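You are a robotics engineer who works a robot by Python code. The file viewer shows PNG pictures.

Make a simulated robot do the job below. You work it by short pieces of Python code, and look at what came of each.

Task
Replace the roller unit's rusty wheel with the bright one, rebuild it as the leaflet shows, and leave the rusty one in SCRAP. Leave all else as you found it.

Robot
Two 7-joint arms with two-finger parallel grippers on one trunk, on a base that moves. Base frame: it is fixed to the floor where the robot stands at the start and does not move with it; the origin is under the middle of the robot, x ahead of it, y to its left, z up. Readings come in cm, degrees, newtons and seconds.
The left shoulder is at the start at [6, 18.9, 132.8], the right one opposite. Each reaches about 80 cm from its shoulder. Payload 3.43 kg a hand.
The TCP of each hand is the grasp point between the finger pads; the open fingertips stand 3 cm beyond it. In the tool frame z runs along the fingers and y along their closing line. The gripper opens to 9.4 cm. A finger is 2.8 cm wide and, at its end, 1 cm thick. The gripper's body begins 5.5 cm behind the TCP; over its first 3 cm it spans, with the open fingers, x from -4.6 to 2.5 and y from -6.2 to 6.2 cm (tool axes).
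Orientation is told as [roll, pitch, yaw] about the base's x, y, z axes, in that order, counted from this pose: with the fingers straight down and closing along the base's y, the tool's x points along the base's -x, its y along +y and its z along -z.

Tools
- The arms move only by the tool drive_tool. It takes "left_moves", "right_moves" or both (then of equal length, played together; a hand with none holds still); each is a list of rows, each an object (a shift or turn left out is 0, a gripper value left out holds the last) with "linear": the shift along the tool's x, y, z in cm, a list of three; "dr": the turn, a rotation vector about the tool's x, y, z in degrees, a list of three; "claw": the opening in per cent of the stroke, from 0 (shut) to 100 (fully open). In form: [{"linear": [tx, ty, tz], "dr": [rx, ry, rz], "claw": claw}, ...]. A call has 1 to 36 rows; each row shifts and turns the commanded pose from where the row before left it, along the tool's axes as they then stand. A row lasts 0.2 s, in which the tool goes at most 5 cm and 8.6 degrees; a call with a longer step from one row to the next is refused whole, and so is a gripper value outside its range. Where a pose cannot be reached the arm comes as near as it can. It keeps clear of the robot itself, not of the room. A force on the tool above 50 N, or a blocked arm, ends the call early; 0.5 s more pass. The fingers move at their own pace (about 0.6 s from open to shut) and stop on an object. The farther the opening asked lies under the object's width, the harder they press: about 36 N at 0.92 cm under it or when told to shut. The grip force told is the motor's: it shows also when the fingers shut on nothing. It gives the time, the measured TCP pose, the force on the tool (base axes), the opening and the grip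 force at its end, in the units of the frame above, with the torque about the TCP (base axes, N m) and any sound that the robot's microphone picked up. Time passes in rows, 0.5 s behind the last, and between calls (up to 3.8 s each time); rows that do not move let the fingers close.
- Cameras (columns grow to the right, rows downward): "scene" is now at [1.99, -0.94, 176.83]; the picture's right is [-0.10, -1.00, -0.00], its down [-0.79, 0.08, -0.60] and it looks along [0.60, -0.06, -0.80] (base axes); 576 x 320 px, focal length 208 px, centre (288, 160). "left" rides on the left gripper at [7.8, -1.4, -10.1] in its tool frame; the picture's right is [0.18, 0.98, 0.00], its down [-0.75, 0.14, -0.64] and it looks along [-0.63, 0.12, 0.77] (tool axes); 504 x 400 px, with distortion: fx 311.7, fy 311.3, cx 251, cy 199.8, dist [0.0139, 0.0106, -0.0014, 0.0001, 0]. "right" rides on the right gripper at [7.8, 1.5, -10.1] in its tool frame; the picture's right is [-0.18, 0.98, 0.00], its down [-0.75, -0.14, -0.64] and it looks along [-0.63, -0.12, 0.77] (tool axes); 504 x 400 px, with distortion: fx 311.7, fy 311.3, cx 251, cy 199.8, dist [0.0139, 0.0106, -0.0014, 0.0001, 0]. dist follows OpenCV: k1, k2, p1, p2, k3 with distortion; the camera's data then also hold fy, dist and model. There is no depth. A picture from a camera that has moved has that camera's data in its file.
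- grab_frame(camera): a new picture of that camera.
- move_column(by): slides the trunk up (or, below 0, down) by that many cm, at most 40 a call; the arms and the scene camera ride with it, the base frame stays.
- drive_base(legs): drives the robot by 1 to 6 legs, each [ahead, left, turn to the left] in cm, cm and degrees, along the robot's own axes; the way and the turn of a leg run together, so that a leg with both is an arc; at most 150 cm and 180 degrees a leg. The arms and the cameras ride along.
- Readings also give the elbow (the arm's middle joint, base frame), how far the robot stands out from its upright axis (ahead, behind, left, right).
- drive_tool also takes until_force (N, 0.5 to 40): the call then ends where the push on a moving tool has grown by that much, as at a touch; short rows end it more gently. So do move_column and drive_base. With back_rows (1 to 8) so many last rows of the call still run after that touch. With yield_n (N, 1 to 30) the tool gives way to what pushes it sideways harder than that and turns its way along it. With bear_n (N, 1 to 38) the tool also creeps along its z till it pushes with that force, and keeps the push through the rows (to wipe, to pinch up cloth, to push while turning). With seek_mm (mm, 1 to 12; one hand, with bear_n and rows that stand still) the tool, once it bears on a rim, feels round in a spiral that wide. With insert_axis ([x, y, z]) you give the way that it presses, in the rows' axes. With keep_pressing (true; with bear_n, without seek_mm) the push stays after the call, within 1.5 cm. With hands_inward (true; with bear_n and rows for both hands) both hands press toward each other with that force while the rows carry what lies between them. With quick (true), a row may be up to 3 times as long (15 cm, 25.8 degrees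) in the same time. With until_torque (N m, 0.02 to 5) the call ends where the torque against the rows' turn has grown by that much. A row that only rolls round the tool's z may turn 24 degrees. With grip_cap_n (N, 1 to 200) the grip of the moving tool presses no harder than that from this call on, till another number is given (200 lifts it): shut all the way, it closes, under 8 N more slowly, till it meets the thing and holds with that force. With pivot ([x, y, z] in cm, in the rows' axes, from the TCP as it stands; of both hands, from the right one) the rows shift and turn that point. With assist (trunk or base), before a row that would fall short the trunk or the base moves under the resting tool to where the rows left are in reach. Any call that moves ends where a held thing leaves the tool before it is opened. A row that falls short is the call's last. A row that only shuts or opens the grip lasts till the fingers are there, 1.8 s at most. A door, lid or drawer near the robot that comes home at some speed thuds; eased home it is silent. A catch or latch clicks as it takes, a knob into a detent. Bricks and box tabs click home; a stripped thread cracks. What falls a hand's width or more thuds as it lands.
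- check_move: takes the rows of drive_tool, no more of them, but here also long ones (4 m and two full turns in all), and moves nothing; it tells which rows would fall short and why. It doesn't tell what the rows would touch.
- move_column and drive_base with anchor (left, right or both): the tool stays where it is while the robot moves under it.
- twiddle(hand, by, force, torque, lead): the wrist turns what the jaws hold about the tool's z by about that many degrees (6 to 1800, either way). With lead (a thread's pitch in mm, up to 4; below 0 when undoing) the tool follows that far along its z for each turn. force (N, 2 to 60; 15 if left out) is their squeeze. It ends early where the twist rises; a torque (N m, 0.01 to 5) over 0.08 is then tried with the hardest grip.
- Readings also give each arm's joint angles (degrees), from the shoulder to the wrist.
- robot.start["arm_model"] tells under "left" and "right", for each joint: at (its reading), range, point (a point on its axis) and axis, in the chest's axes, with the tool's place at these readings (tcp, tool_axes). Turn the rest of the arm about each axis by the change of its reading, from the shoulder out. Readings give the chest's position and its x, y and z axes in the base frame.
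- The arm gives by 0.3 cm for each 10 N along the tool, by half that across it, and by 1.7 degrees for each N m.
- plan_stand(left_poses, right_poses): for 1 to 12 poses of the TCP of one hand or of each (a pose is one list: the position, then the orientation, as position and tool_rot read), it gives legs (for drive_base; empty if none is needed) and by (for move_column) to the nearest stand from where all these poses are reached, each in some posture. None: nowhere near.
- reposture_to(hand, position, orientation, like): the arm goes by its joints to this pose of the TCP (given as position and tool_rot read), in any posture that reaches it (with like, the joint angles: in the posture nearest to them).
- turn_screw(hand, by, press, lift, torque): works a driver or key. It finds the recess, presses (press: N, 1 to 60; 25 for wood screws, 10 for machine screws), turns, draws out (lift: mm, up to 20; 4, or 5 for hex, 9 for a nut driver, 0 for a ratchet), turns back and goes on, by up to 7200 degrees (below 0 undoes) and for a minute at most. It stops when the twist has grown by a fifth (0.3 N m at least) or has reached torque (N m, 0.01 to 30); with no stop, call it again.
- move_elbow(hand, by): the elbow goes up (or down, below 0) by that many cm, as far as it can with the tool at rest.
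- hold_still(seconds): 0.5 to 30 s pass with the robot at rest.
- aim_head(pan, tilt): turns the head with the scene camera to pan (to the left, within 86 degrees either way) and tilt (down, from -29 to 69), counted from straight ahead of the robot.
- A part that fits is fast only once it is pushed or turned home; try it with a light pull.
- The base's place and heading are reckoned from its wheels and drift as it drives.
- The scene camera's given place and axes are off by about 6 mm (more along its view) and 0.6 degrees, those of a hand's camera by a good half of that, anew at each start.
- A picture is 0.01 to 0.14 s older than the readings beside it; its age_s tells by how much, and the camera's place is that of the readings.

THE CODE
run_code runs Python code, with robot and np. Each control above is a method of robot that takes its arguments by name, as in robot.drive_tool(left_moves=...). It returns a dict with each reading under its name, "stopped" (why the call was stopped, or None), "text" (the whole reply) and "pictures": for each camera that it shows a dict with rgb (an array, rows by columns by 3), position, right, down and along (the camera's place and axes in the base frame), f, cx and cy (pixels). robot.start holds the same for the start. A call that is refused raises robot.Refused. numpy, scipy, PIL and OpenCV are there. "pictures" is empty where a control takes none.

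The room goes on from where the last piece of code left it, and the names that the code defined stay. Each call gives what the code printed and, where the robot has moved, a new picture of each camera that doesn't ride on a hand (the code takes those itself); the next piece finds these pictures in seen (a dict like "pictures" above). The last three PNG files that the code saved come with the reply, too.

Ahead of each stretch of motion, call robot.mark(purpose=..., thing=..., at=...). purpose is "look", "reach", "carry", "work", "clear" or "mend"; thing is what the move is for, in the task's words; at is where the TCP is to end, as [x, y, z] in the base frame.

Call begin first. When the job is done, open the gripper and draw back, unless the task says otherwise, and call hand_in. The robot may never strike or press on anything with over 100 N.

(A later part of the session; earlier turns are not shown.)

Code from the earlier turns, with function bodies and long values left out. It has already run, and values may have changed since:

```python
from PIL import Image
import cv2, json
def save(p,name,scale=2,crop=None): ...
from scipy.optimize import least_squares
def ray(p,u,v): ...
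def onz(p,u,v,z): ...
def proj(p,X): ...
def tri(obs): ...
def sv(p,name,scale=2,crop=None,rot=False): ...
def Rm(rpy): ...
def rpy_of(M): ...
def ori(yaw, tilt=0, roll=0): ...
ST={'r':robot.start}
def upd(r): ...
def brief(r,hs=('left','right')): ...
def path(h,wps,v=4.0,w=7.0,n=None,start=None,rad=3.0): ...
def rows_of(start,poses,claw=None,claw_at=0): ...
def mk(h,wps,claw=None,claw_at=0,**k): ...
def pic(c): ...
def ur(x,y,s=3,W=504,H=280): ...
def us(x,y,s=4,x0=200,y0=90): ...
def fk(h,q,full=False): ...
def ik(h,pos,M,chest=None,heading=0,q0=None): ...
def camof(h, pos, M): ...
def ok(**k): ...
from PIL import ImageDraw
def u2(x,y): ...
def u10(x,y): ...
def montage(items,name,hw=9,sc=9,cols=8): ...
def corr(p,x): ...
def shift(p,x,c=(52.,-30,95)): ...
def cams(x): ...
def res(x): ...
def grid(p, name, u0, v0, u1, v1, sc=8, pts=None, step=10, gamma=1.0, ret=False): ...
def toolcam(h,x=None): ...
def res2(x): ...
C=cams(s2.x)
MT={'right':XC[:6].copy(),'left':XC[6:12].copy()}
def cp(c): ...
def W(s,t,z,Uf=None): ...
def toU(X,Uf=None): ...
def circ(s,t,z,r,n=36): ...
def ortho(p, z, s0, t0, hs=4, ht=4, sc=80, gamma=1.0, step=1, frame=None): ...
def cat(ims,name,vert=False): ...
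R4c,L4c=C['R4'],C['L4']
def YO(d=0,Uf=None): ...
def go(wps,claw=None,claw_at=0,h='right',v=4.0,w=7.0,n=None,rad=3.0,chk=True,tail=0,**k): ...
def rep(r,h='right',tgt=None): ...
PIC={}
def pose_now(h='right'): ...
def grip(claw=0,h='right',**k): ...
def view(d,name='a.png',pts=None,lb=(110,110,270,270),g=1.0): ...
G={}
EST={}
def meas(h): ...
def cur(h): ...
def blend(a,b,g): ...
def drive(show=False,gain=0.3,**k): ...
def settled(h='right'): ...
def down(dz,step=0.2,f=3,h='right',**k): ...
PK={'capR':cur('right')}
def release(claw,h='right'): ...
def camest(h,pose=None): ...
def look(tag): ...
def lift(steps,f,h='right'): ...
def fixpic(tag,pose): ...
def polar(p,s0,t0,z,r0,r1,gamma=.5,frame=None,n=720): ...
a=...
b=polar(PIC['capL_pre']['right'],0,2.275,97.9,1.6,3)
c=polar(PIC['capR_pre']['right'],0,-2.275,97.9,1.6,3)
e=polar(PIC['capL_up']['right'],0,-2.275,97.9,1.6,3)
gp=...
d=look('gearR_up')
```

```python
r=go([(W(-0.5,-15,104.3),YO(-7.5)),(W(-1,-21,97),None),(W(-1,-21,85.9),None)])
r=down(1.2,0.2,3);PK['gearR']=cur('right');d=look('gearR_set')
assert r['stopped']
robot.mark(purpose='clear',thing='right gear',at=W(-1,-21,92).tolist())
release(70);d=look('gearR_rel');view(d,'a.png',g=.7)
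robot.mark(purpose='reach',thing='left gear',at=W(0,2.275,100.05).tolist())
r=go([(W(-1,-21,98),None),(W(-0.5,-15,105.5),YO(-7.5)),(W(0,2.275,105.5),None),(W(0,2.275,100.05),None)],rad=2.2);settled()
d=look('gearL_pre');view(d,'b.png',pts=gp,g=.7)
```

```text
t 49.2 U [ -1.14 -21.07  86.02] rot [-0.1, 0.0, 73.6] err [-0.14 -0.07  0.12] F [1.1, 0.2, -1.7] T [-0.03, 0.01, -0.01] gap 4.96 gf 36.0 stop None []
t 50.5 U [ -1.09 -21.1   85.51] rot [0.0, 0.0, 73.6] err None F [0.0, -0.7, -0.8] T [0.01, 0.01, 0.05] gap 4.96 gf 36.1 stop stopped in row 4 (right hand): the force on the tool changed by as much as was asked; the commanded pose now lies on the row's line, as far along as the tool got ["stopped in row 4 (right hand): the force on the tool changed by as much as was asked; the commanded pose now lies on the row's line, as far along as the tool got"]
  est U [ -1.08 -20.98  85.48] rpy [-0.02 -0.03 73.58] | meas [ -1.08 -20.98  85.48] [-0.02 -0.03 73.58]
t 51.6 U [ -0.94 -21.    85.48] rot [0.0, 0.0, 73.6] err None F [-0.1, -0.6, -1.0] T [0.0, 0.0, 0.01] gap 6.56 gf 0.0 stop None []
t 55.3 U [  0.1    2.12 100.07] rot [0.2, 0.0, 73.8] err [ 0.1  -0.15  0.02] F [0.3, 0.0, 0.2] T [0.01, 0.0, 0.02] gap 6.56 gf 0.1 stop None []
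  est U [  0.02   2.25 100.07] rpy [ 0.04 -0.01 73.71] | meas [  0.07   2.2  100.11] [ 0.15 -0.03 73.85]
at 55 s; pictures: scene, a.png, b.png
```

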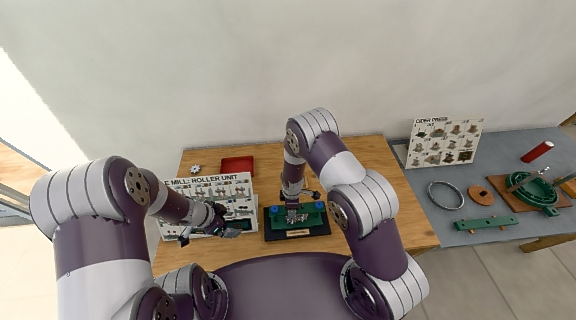

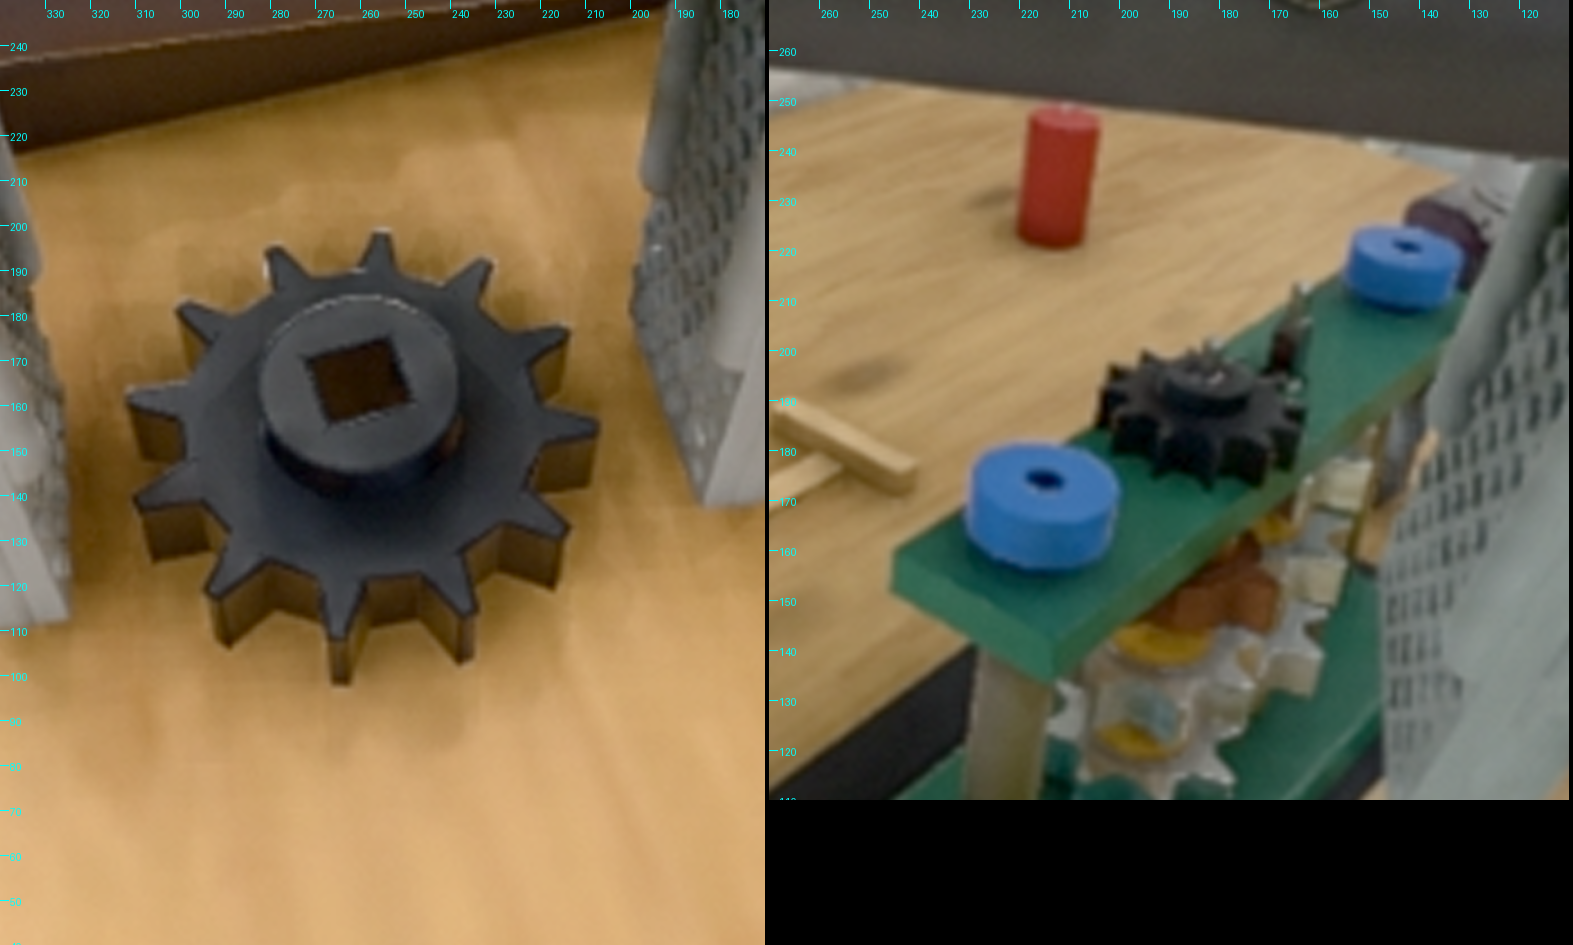

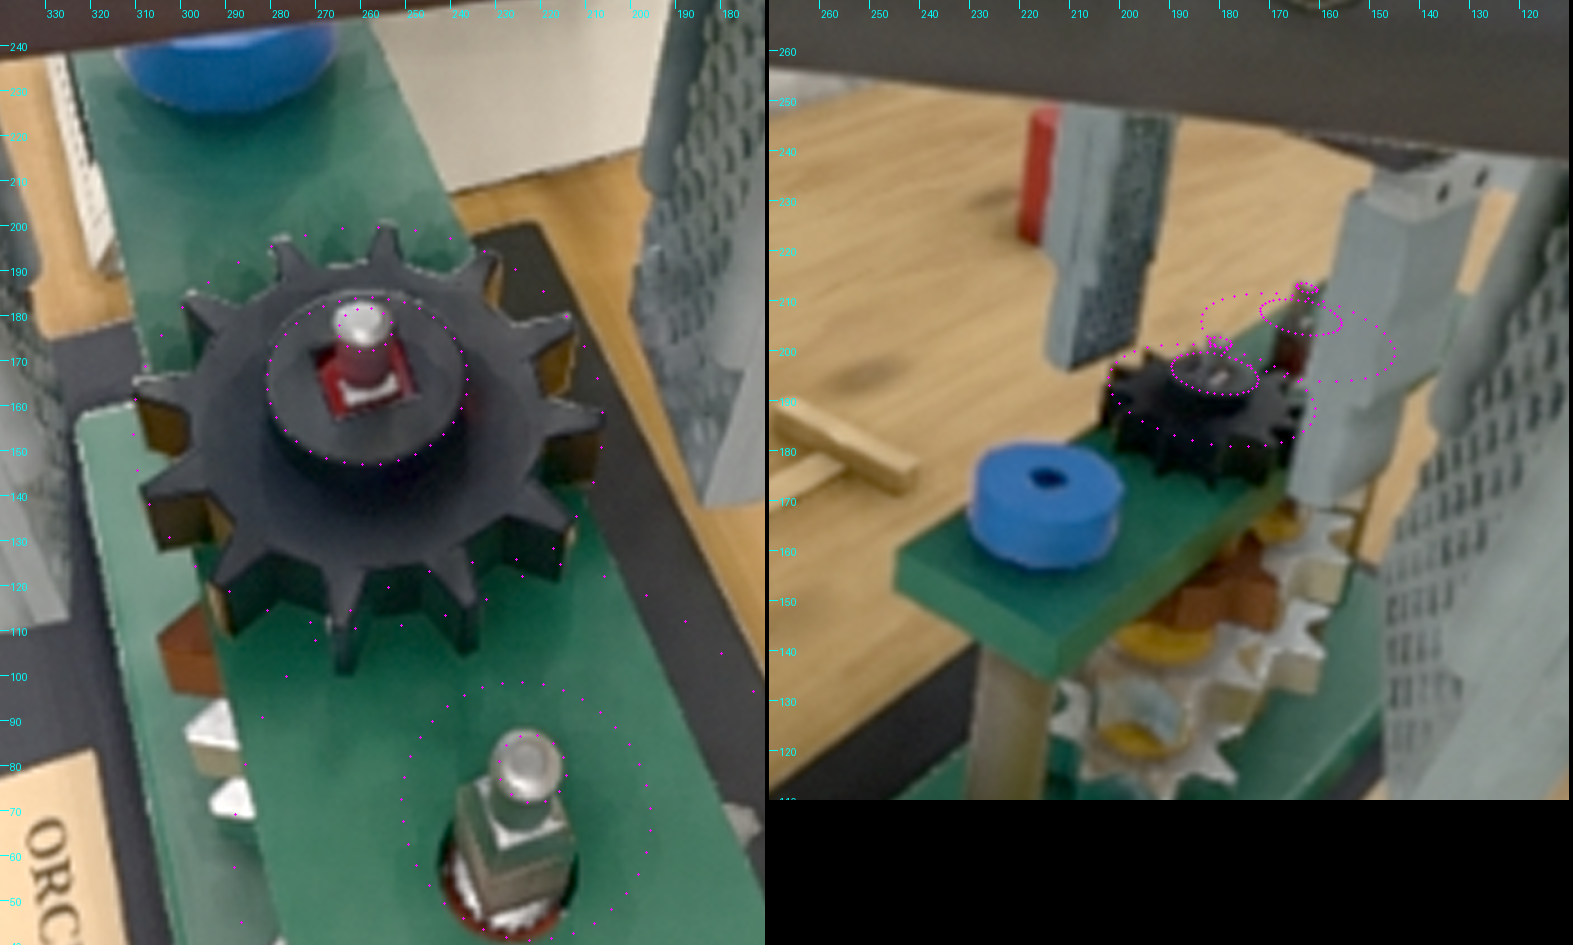

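```python
r=grip(0);G['gearL']=settled();look('gearL_grip')
robot.mark(purpose='carry',thing='left gear',at=W(-1,-28,85.4).tolist())
r=lift([.3]*2+[.5]*6,10);assert not r['stopped'] and r['right_finger_gap']>4
d=look('gearL_up');view(d,'a.png',g=.7)
r=go([(W(-0.5,-16,104.3),YO(-7.5)),(W(-1,-28,96),None),(W(-1,-28,85.9),None)])
r=down(1.2,0.2,3);PK['gearL']=cur('right');d=look('gearL_set')
assert r['stopped']
robot.mark(purpose='clear',thing='left gear',at=W(-1,-28,92).tolist())
release(70);d=look('gearL_rel');view(d,'b.png',g=.7)
cat([ortho(PIC['capL_pre']['right'],98.56,0,9.17,2.2,2.2,130,.8),ortho(R4c,98.56,0,-9.17,2.2,2.2,130,.8)],'c.png');
```

```text
t 56.8 U [  0.06   2.11 100.08] rot [0.3, 0.1, 73.8] err None F [0.7, 0.5, -1.2] T [0.03, -0.01, 0.02] gap 4.94 gf 36.2 stop None []
  est U [  0.02   2.23 100.08] rpy [ 0.11  0.02 73.75] | meas [  0.02   2.18 100.12] [ 0.26  0.09 73.85]
t 58.8 U [  0.02   2.34 103.82] rot [0.3, 0.1, 73.8] err None F [-0.3, -0.2, -1.3] T [0.01, -0.01, -0.01] gap 4.94 gf 35.7 stop None []
t 62.4 U [ -0.91 -28.05  85.77] rot [0.3, -0.1, 73.7] err [ 0.09 -0.05 -0.13] F [-0.6, 0.9, -2.2] T [0.01, -0.01, 0.0] gap 4.94 gf 35.7 stop None []
t 63.6 U [ -0.79 -28.06  85.54] rot [0.2, 0.0, 73.9] err None F [-0.7, 0.2, 0.7] T [-0.01, 0.06, 0.02] gap 4.94 gf 36.2 stop stopped in row 4 (right hand): the force on the tool changed by as much as was asked; the commanded pose now lies on the row's line, as far along as the tool got ["stopped in row 4 (right hand): the force on the tool changed by as much as was asked; the commanded pose now lies on the row's line, as far along as the tool got"]
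  est U [ -0.89 -28.04  85.54] rpy [ 0.2  -0.06 73.92] | meas [ -0.89 -28.04  85.54] [ 0.2  -0.06 73.92]
t 64.2 U [ -0.81 -28.1   85.55] rot [0.2, -0.1, 73.9] err None F [-0.3, -0.3, -0.5] T [-0.01, 0.02, 0.0] gap 6.56 gf 0.1 stop None []
at 64 s; pictures: scene, a.png, b.png, c.png
```

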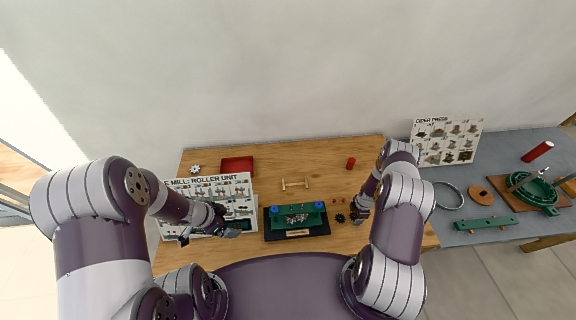

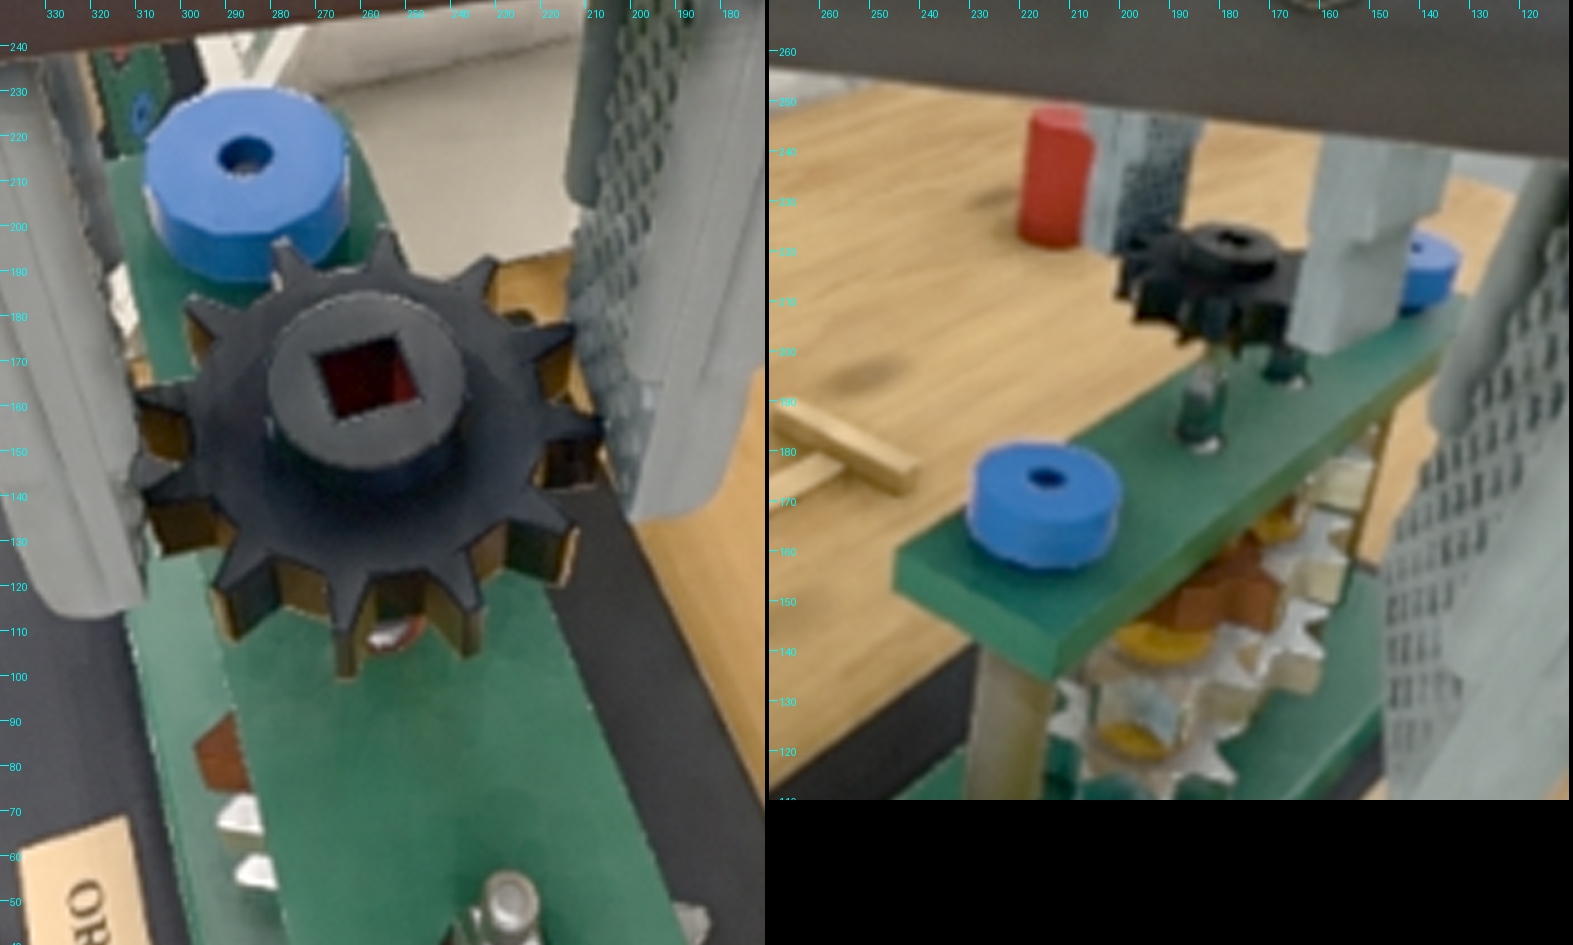

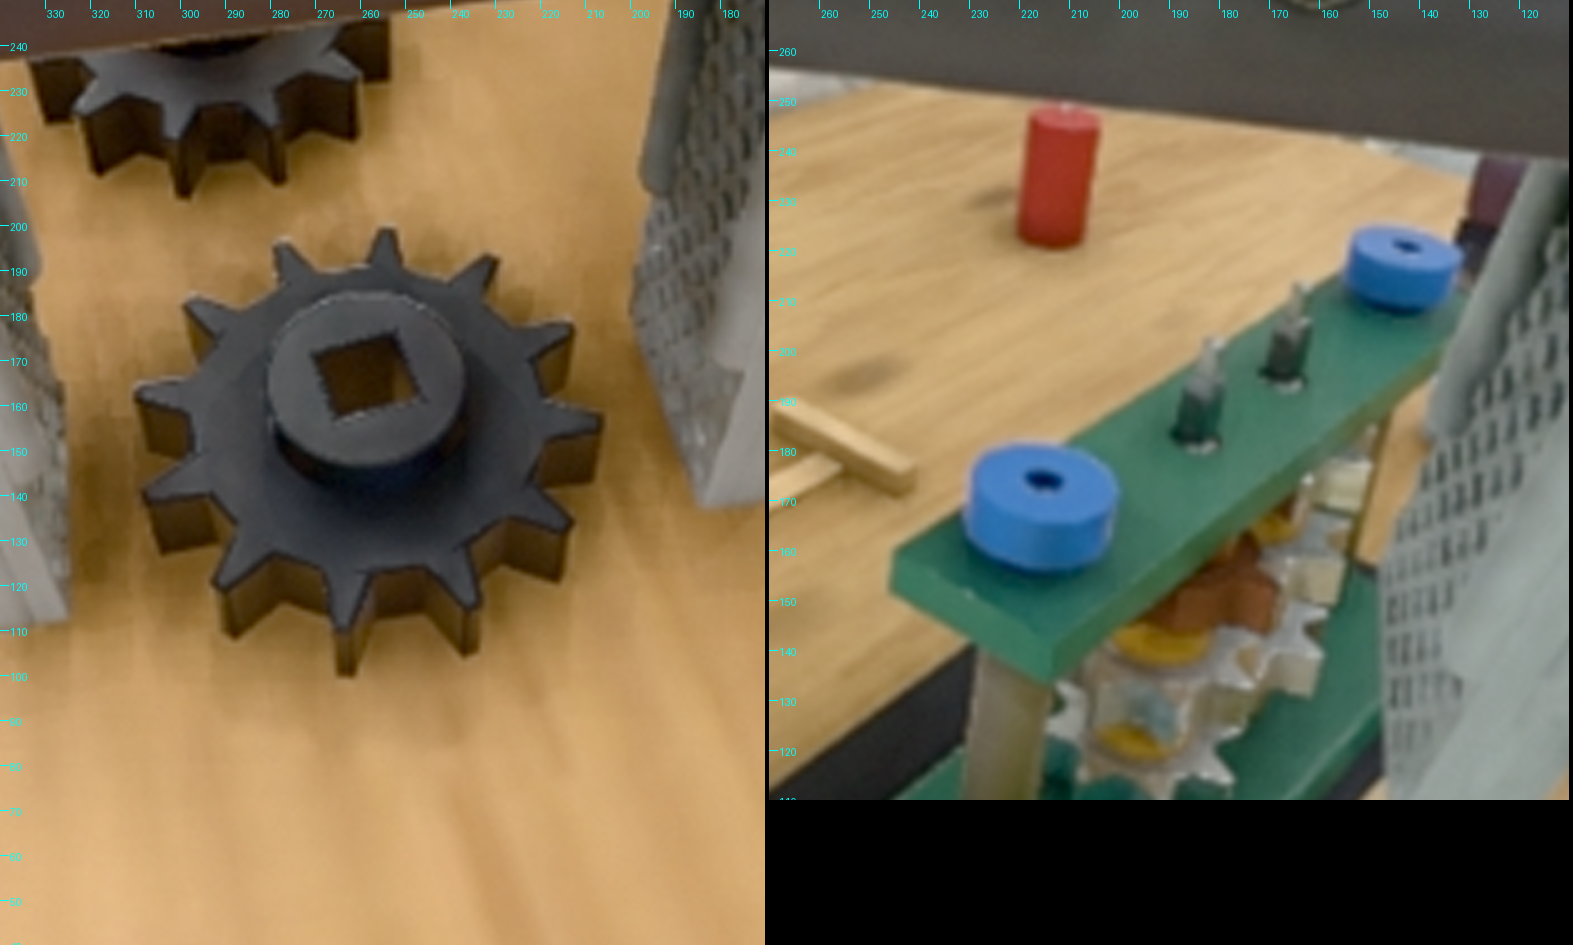

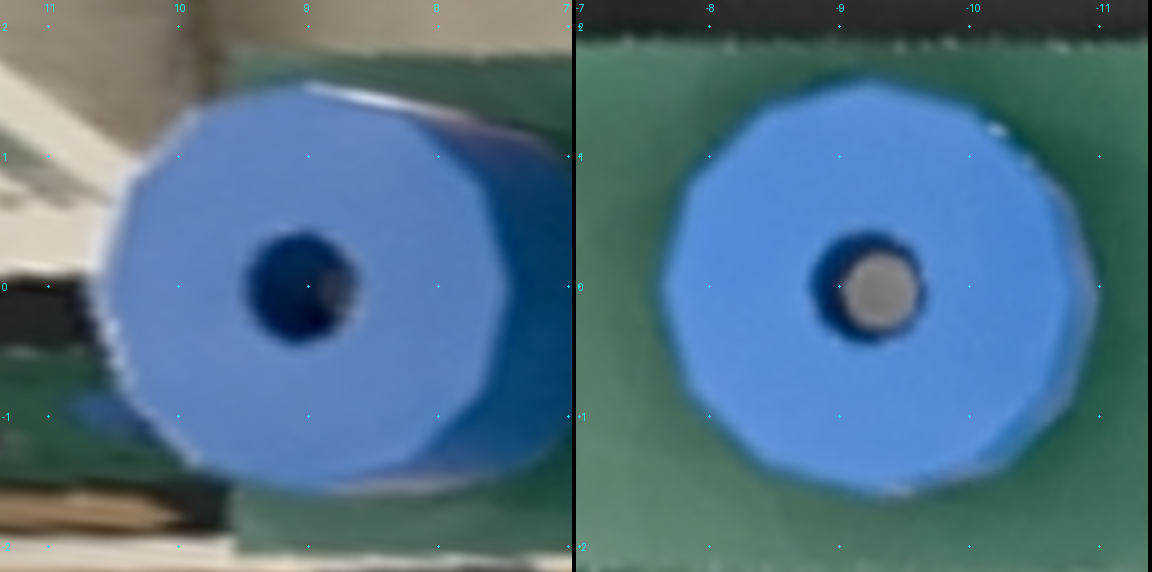

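```python
robot.mark(purpose='reach',thing='right blue nut',at=W(0,-9.15,100.3).tolist())
r=go([(W(-0.9,-28,96),None),(W(-0.5,-19,105),YO(-12)),(W(0,-9.15,105),YO(-15)),(W(0,-9.15,100.3),None)],rad=2.2,claw=48,claw_at=4);settled()
d=look('nutR_pre')
npts=np.vstack([circ(0,t,z,r,n) for t in(9.15,-9.15) for z,r,n in((98.56,1.6,12),(98.56,.42,12),(97.2,1.6,12))]+[circ(0,t,99.4,.27,12) for t in(2.275,-2.275)])
view(d,pts=npts)
```

```text
t 67.1 U [  0.09  -8.9  100.41] rot [-0.2, 0.2, 65.8] err [0.09 0.25 0.11] F [0.3, 0.6, 0.4] T [0.03, -0.05, -0.04] gap 4.46 gf 0.1 stop None []
  est U [ -0.    -9.07 100.32] rpy [-0.07  0.08 66.06] | meas [ -0.01  -8.89 100.38] [-0.25  0.26 65.86]
at 67 s; pictures: scene, a.png
```

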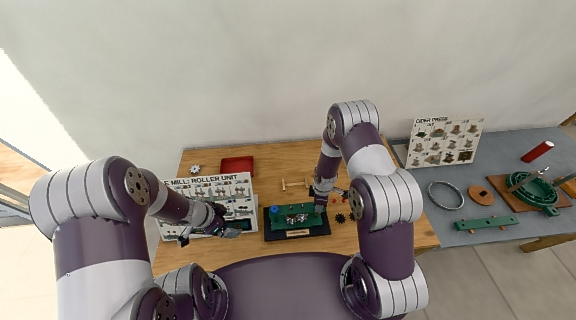

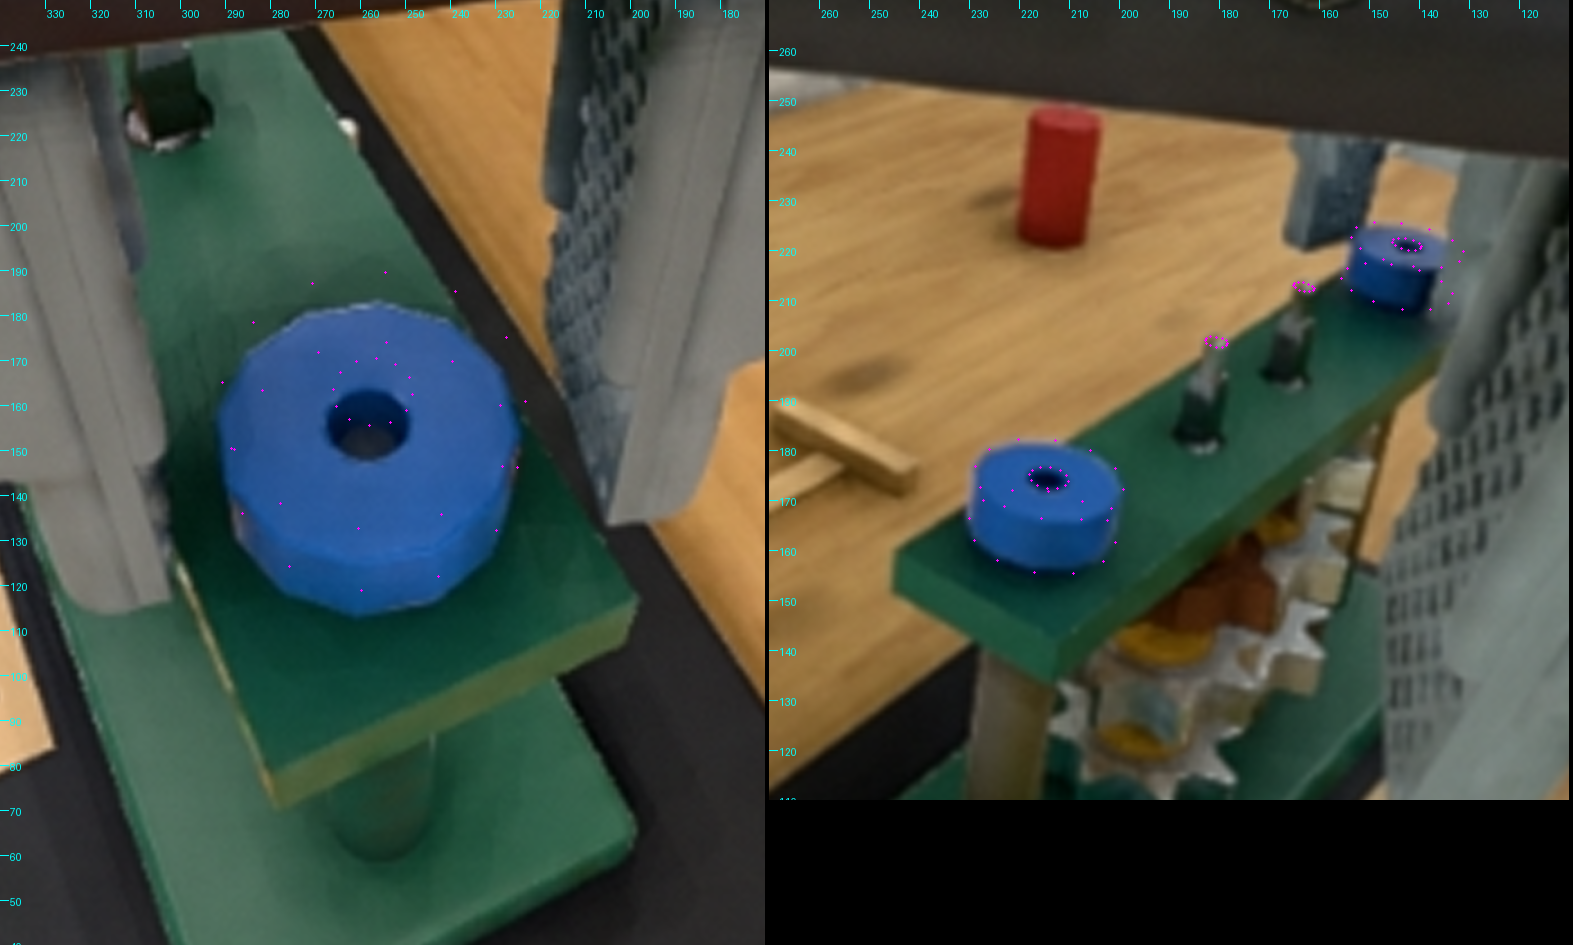

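```python
TC=toolcam('right',MT['right'])
def intool(u,v,zt):
    o,dd=ray(TC,u,v);return o+dd*(zt-o[2])/dd[2]
def WT(s,t,z):  # tool frame laid out like the unit frame: s=-y, t=-x, z=tool z
    return np.stack(np.broadcast_arrays(-np.asarray(t,float),-np.asarray(s,float),z),-1).astype(float)
def tcam(d):
    q=dict(TC);q['rgb']=d['right']['rgb'];return q
def fit_circle(p,frame,s0,t0,z,r,span=0.25,sign=0,arc=(0,360),chan=None,it=3,shape=None):
    img=np.asarray(p['rgb']).astype(np.float32);img=img.mean(2) if chan is None else img@np.array(chan,np.float32)
    a=np.radians(np.linspace(*arc,72,endpoint=False));sh=np.ones_like(a) if shape is None else shape(a)
    for _ in range(it):
        dr=np.linspace(-span,span,41);RR=r*sh[None]+dr[:,None]
        uv=proj(p,frame(s0+RR*np.cos(a),t0+RR*np.sin(a),z).reshape(-1,3)).reshape(41,72,2).astype(np.float32)
        pr=cv2.remap(img,uv[...,0],uv[...,1],cv2.INTER_CUBIC);g=np.gradient(cv2.GaussianBlur(pr,(1,7),1.5),axis=0)
        g=np.abs(g) if sign==0 else g*sign
        k=g.argmax(0);rr=r*sh+dr[k];w=np.clip(g.max(0),0,np.percentile(g.max(0),70));w/=w.max()
        ps,pt=s0+rr*np.cos(a),t0+rr*np.sin(a)
        o=least_squares(lambda x:w*(np.hypot(ps-x[0],pt-x[1])-x[2]*sh),[s0,t0,r],loss='cauchy',f_scale=.02)
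        s0,t0,r=o.x;span=max(span*.7,.12)
    return np.array([s0,t0,r]).round(3),np.median(np.abs(o.fun)).round(3)
print(intool(258.2,155.8,100.36-98.56))
print(fit_circle(tcam(d),WT,0,-.35,100.36-98.56,.42,sign=1,chan=[0,0,1]))
for tag in('capL_pre','capL_up','gearL_up'):
    print(tag,toU(PIC[tag]['pose'][0]).round(2),fit_circle(PIC[tag]['right'],W,0,9.1,98.56,.42,sign=1,chan=[0,0,1],arc=(-60,240)))
for k in('R3','R4'):
    print(k,[fit_circle(C[k],W,0,t,98.56,.42,sign=1,chan=[0,0,1],arc=(-60,240)) for t in(9.15,-9.15)])
print('raw',fit_circle(corr(d['right_raw'],MT['right']),W,0,-9.3,98.56,.42,sign=1,chan=[0,0,1]))
```

```text
[0.43189807 0.09710745 1.8       ]
(array([-0.1  , -0.433,  0.427]), np.float64(0.006))
capL_pre [ -0.06   2.36 103.56] (array([-0.01 ,  9.054,  0.417]), np.float64(0.009))
capL_up [ -0.02   2.28 104.43] (array([0.022, 9.224, 0.396]), np.float64(0.012))
gearL_up [  0.01   2.27 103.7 ] (array([0.009, 9.073, 0.422]), np.float64(0.013))
R3 [(array([0.017, 9.208, 0.401]), np.float64(0.019)), (array([-0.007, -9.179,  0.43 ]), np.float64(0.009))]
R4 [(array([0.008, 9.191, 0.41 ]), np.float64(0.015)), (array([-0.016, -9.214,  0.43 ]), np.float64(0.011))]
raw (array([-0.309, -9.29 ,  0.425]), np.float64(0.005))
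at 67 s; pictures: none, as the robot has not moved
```

```python
def poly(n,ph): return lambda a: np.cos(np.pi/n)/np.cos((a-np.radians(ph))%(2*np.pi/n)-np.pi/n)
blue=[0,-1,1]
print('R4',fit_circle(C['R4'],W,0,-9.2,98.56,1.6,sign=-1,chan=blue,arc=(-10,190),shape=poly(12,0),span=.15))
print('R3',fit_circle(C['R3'],W,0,-9.2,98.56,1.6,sign=-1,chan=blue,arc=(-10,190),shape=poly(12,0),span=.15))
print('capL_pre',fit_circle(PIC['capL_pre']['right'],W,0,9.05,98.56,1.6,sign=-1,chan=[-1,0,1],arc=(-10,180),shape=poly(12,0),span=.15))
print('now',fit_circle(tcam(d),WT,-.1,-.43,1.8,1.6,sign=-1,chan=blue,arc=(0,190),shape=poly(12,15),span=.15))
r_=ST['r'];print(fk('right',r_['right_joint angles'])[0],r_['chest position'],r_['chest axes'])
Hc=np.array(r_['chest axes']).T
print(toU(Hc@fk('right',r_['right_joint angles'])[0]+r_['chest position']))
for tag in('capL_pre','capL_grip','gearR_pre','gearR_grip','gearL_pre','gearL_up','nutR_pre'):
    r_=PIC[tag]['r'];Hc=np.array(r_['chest axes']).T
    print(tag,toU(Hc@fk('right',r_['right_joint angles'])[0]+r_['chest position']).round(2),toU(np.array(r_['right_position'])).round(2),toU(PIC[tag]['pose'][0]).round(2),r_['right_joint angles'],r_['chest position'])
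```

```text
R4 (array([-0.   , -9.214,  1.615]), np.float64(0.018))
R3 (array([ 0.001, -9.174,  1.616]), np.float64(0.016))
capL_pre (array([-0.031,  9.022,  1.594]), np.float64(0.017))
now (array([-0.111, -0.435,  1.584]), np.float64(0.01))
[ 38.13334896 -16.00162018 -32.76509148] [16.94, -16.24, 133.31] [[0.9869, -0.1612, -0.0013], [0.1612, 0.9869, -0.0001], [0.0013, -0.0001, 1.0]]
[ -0.03631702  -8.72528449 100.49693533]
capL_pre [ -0.25   2.44 103.72] [ -0.09   2.37 103.67] [ -0.06   2.36 103.56] [-23.7, 35.8, 28.9, 102.0, -0.7, 13.0, -65.8] [17.0, -16.25, 133.17]
capL_grip [ -0.15   2.42 101.83] [ -0.04   2.38 101.71] [ -0.03   2.32 101.71] [-23.5, 39.0, 29.6, 99.8, -0.4, 11.4, -66.8] [16.95, -16.22, 133.17]
gearR_pre [ -0.11  -2.06 102.53] [ -0.11  -2.26 102.39] [ -0.03  -2.26 102.32] [-16.3, 34.8, 33.3, 101.3, -0.1, 10.7, -66.5] [16.99, -16.18, 133.17]
gearR_grip [ -0.11  -2.19 100.21] [ -0.07  -2.43 100.07] [ -0.06  -2.31 100.05] [-15.9, 38.5, 34.4, 99.1, 1.8, 7.7, -68.7] [17.0, -16.16, 133.17]
gearL_pre [ -0.12   2.37 100.21] [  0.1    2.12 100.07] [  0.02   2.25 100.07] [-23.2, 46.7, 21.5, 103.4, 0.4, 8.5, -60.4] [16.96, -16.14, 133.35]
gearL_up [ -0.11   2.51 103.9 ] [  0.02   2.34 103.82] [  0.01   2.27 103.7 ] [-23.4, 40.8, 20.2, 106.7, 0.2, 12.5, -60.0] [16.92, -16.14, 133.35]
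nutR_pre [ -0.04  -8.73 100.5 ] [  0.09  -8.9  100.41] [ -0.    -9.07 100.32] [-5.1, 42.0, 26.8, 106.6, -3.8, 4.4, -66.3] [16.94, -16.24, 133.31]
at 67 s; pictures: none, as the robot has not moved
```

```python
EST['right']=(W(0.07,-8.86,100.47),Rm([-0.2,0.2,65.85]))
r=go([(W(0,-9.18,100.3),YO(-15))],n=2);settled()
d=look('nutR_pre2')
def fkU(h='right'):
    r_=ST['r'];Hc=np.array(r_['chest axes']).T
    return toU(Hc@fk(h,r_[h+'_joint angles'])[0]+r_['chest position']).round(2)
print(fkU())
print(fit_circle(tcam(d),WT,0,-.1,1.74,.42,sign=1,chan=[0,0,1]))
print(fit_circle(tcam(d),WT,0,-.1,1.74,1.6,sign=-1,chan=blue,arc=(0,190),shape=poly(12,15),span=.2))
```

```text
t 67.8 U [  0.04  -9.38 100.03] rot [0.0, -0.3, 66.5] err [ 0.04 -0.2  -0.27] F [-0.6, 0.6, -0.2] T [0.0, 0.0, 0.03] gap 4.46 gf 0.0 stop None []
  est U [ -0.02  -9.21 100.23] rpy [-0.02 -0.08 66.26] | meas [ -0.05  -9.27 100.06] [-0.06 -0.27 66.53]
[ -0.19  -9.18 100.2 ]
(array([-0.031,  0.115,  0.43 ]), np.float64(0.007))
(array([-0.037,  0.108,  1.602]), np.float64(0.013))
at 68 s; pictures: scene
```

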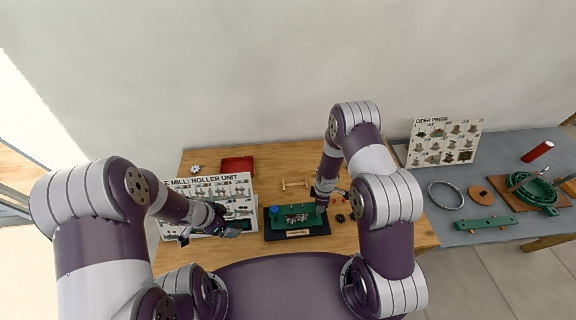

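```python
robot.mark(purpose='work',thing='right blue nut',at=W(0,-9.18,100.4).tolist())
r=upd(robot.twiddle(hand='right',by=-360,force=20,torque=0.8,lead=-1.5));rep(r);EST.pop('right');settled();print(r['right_joint angles'])
d=look('nutR_t1');view(d,pts=npts)
```

```text
t 97.5 U [ -0.04  -9.04 100.02] rot [-0.2, -0.2, 67.4] err None F [0.1, -0.4, -0.1] T [-0.01, 0.04, -0.01] gap 4.66 gf 0.0 stop None ['fingers rolled: -360.0', 'strokes: 3']
  est U [ -0.06  -9.02 100.07] rpy [-0.22 -0.14 67.38] | meas [ -0.06  -9.02 100.07] [-0.22 -0.14 67.38]
[-4.5, 59.0, -3.8, 124.7, -22.1, -0.3, -49.9]
at 98 s; pictures: scene, a.png
```

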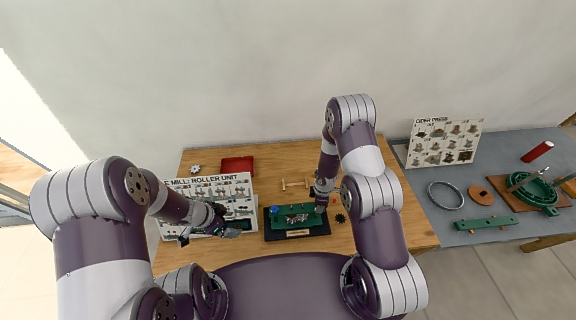

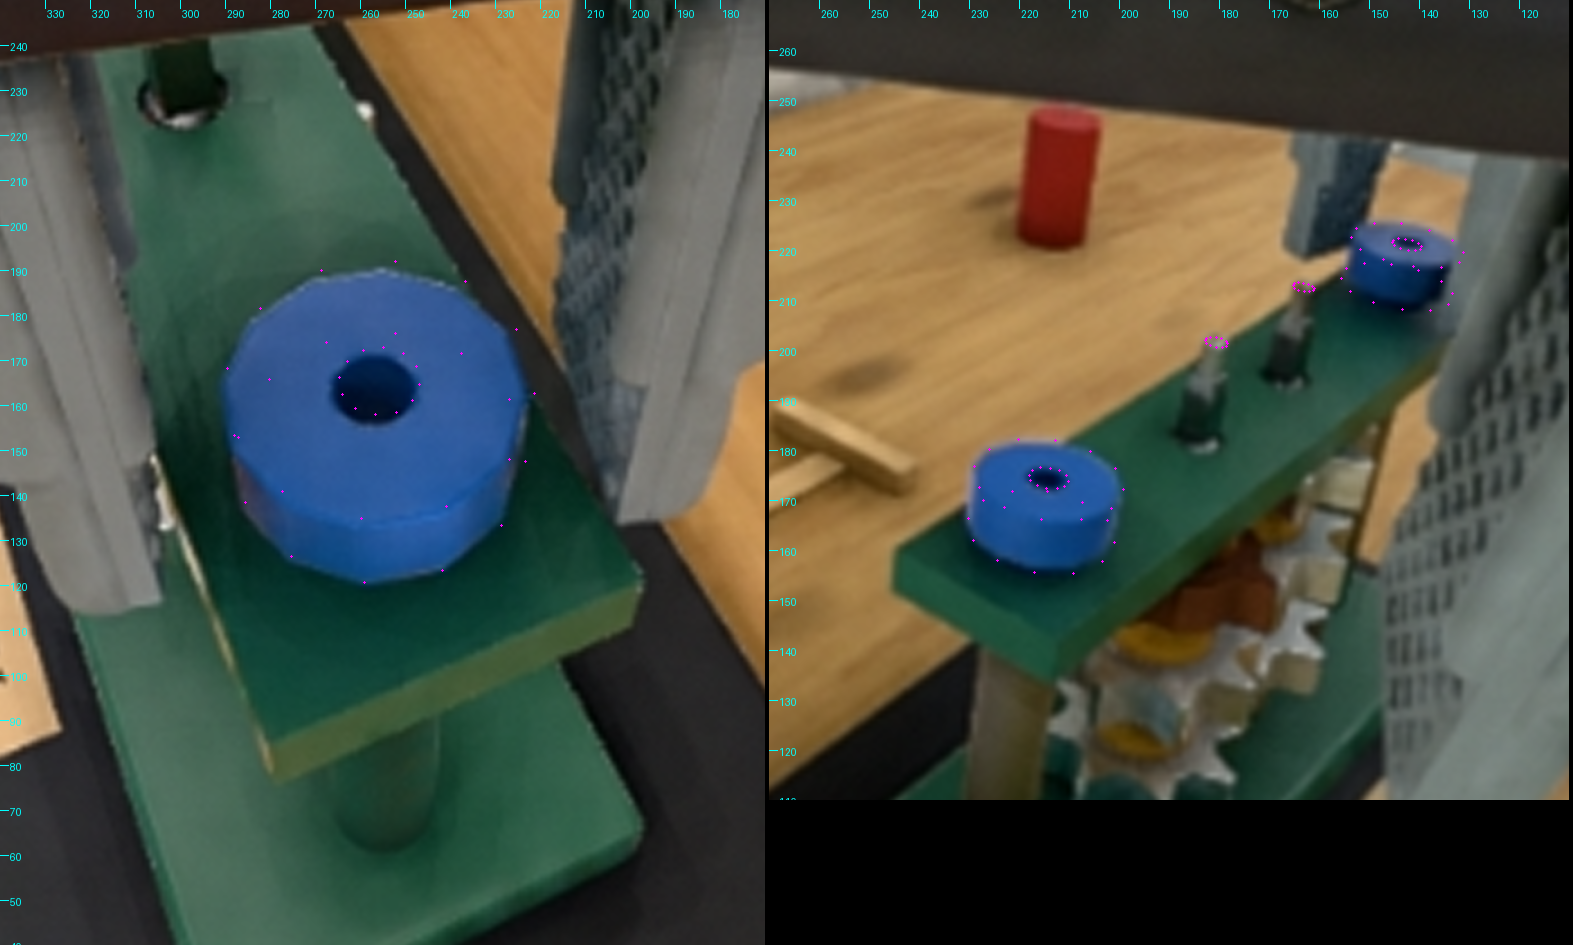

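```python
a=cat([grid(PIC[k]['left'],'',125,195,175,235,14,ret=True,step=5) for k in('nutR_pre2','nutR_t1')],None)
b=cat([grid(PIC[k]['right'],'',190,70,300,200,6.3,ret=True,gamma=.6) for k in('nutR_pre2','nutR_t1')],None)
cat([a,b],'a.png',True)
print(ST['r']['text'])
```

```text
t: 97.5
left_position: [49.48, -3.3, 109.86]
left_tool_rot: [0.0, -22.3, -67.4]
left_ft_force: [0.0, -0.5, 0.2]
left_mean force: [0.12, -0.03, -0.1]
left_torque: [0.02, -0.02, -0.02]
left_finger_gap: 9.42
left_gripper_force: 0.2
left_joint angles: [16.2, -17.8, 75.1, 107.8, 69.2, 23.0, -140.6]
left_elbow: [35.93, 2.54, 153.97]
right_position: [51.9, -38.49, 100.02]
right_tool_rot: [-0.2, -0.2, 67.4]
right_ft_force: [0.1, -0.4, -0.1]
right_mean force: [-0.14, -0.49, 0.29]
right_torque: [-0.01, 0.04, -0.01]
right_finger_gap: 4.66
right_gripper_force: 0.0
right_joint angles: [-4.5, 59.0, -3.8, 124.7, -22.1, -0.3, -49.9]
right_elbow: [48.31, -38.17, 147.79]
trunk travel left (down, up): [-90.6, 8.4]
robot x, y, heading: [16.56, -16.64, -9.0]
stands out: [43.5, 25.9, 29.5, 26.2]
chest position: [16.94, -16.22, 133.31]
chest axes: [[0.9869, -0.1612, -0.0013], [0.1612, 0.9869, -0.0002], [0.0013, 0.0, 1.0]]
head pan, tilt: [-5.6, 52.7]
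fingers rolled: -360.0
strokes: 3
at 98 s; pictures: a.png
```

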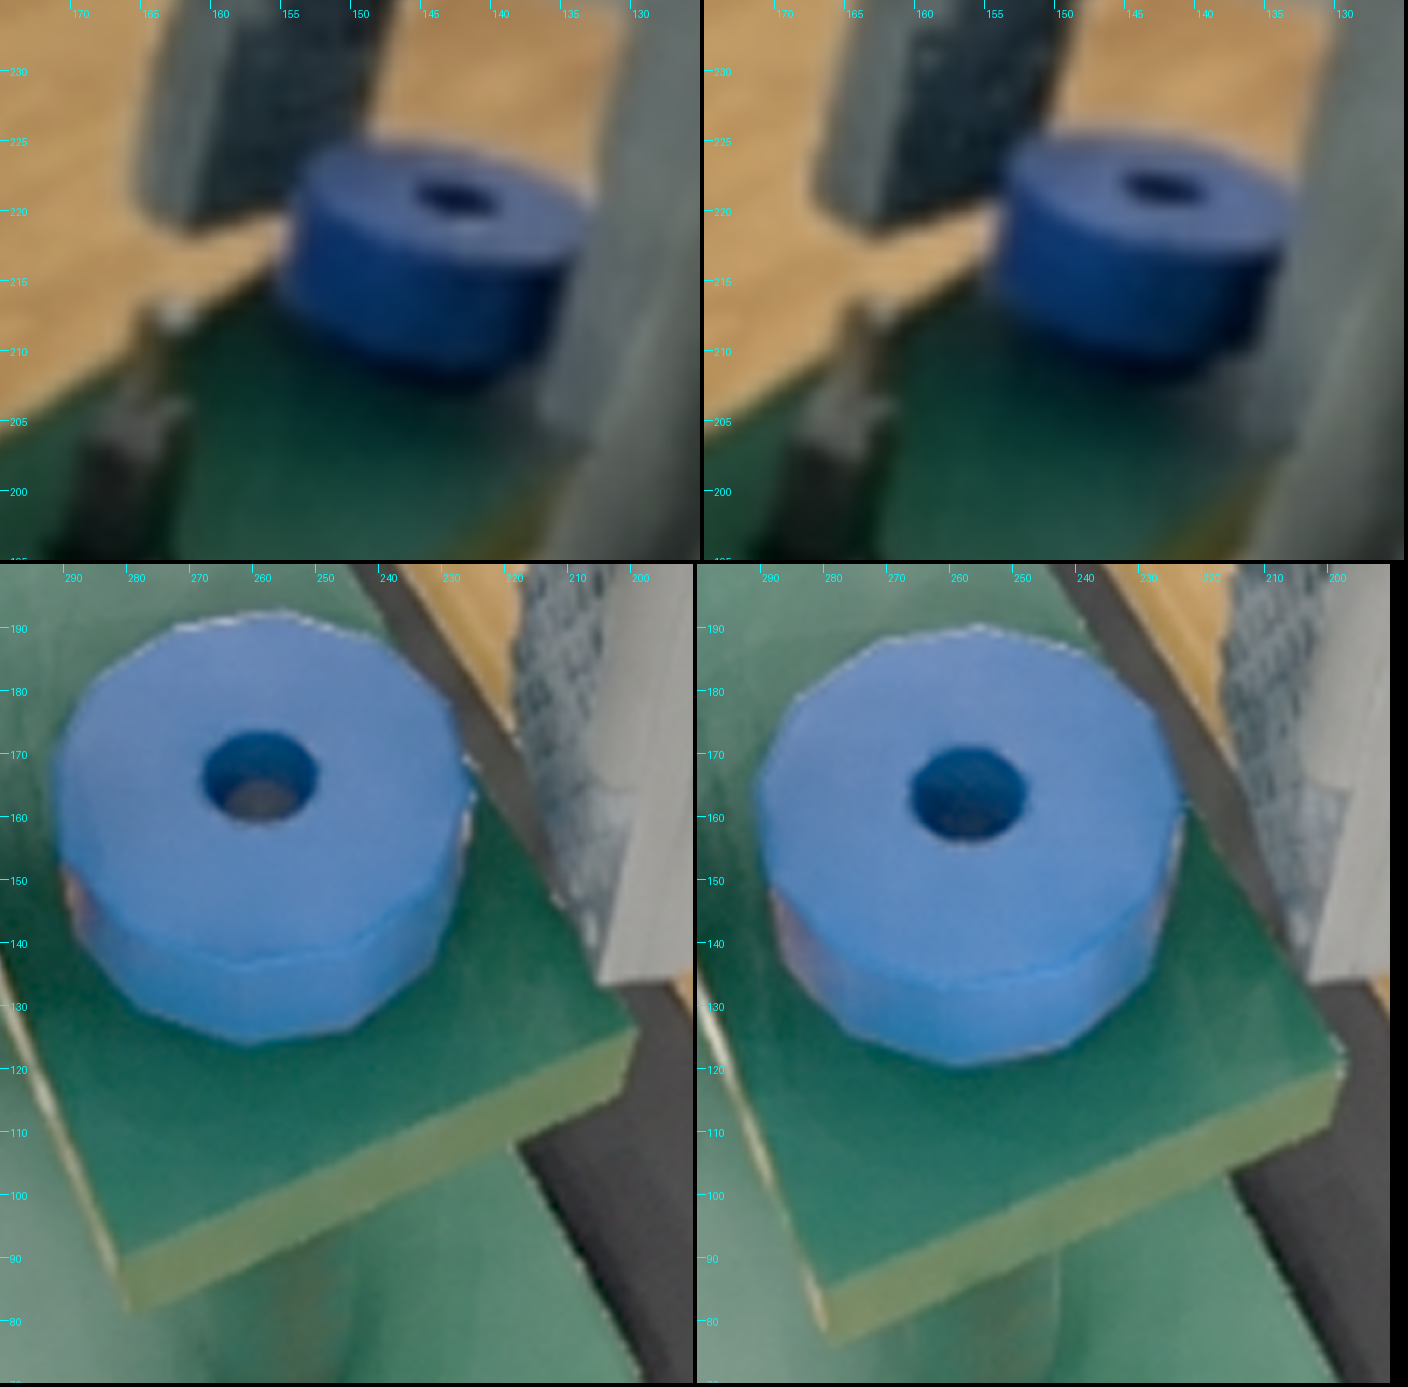

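```python
def nutoff(d,zt):
    x,e=fit_circle(tcam(d),WT,0,0,zt,.42,span=.4,sign=1,chan=[0,0,1],it=4);return x,e
def rolls(deg,n=12):
    w=np.minimum(1,np.minimum(np.arange(1,n+2),np.arange(n+1,0,-1))/1.6);w=w/w.sum()
    while abs(deg)*w.max()>23.9:
        n+=1;w=np.minimum(1,np.minimum(np.arange(1,n+2),np.arange(n+1,0,-1))/1.6);w=w/w.sum()
    return [{'dr':[0,0,float(deg*x)]} for x in w]
STILL=[{'linear':[0,0,0]}]
print(nutoff(d,100.07-98.68))
p,M=cur('right')
rows=rows_of((p,M),[(W(0,-9.13,100.35),YO(-15))])+rolls(180,7)
ok(right_moves=rows)
r=drive(right_moves=rows);rep(r);settled();print(r['right_joint angles'],fkU())
d=look('nutR_s0');print(nutoff(d,cur('right')[0][2]-98.68));view(d,pts=npts)
```

```text
(array([-0.009, -0.286,  0.422]), np.float64(0.005))
t 99.9 U [ -0.03  -9.02 100.36] rot [0.1, 0.2, -114.4] err None F [0.1, 0.6, 0.2] T [-0.01, -0.02, 0.02] gap 4.66 gf 0.0 stop None []
  est U [ -0.03  -9.13 100.35] rpy [   0.04    0.06 -114.03] | meas [ -0.09  -9.14 100.34] [   0.14    0.19 -114.44]
[-4.3, 59.4, -5.5, 125.9, 64.5, 0.1, 45.0] [ -0.26  -9.05 100.47]
(array([-0.05 , -0.323,  0.429]), np.float64(0.016))
at 100 s; pictures: scene, a.png
```

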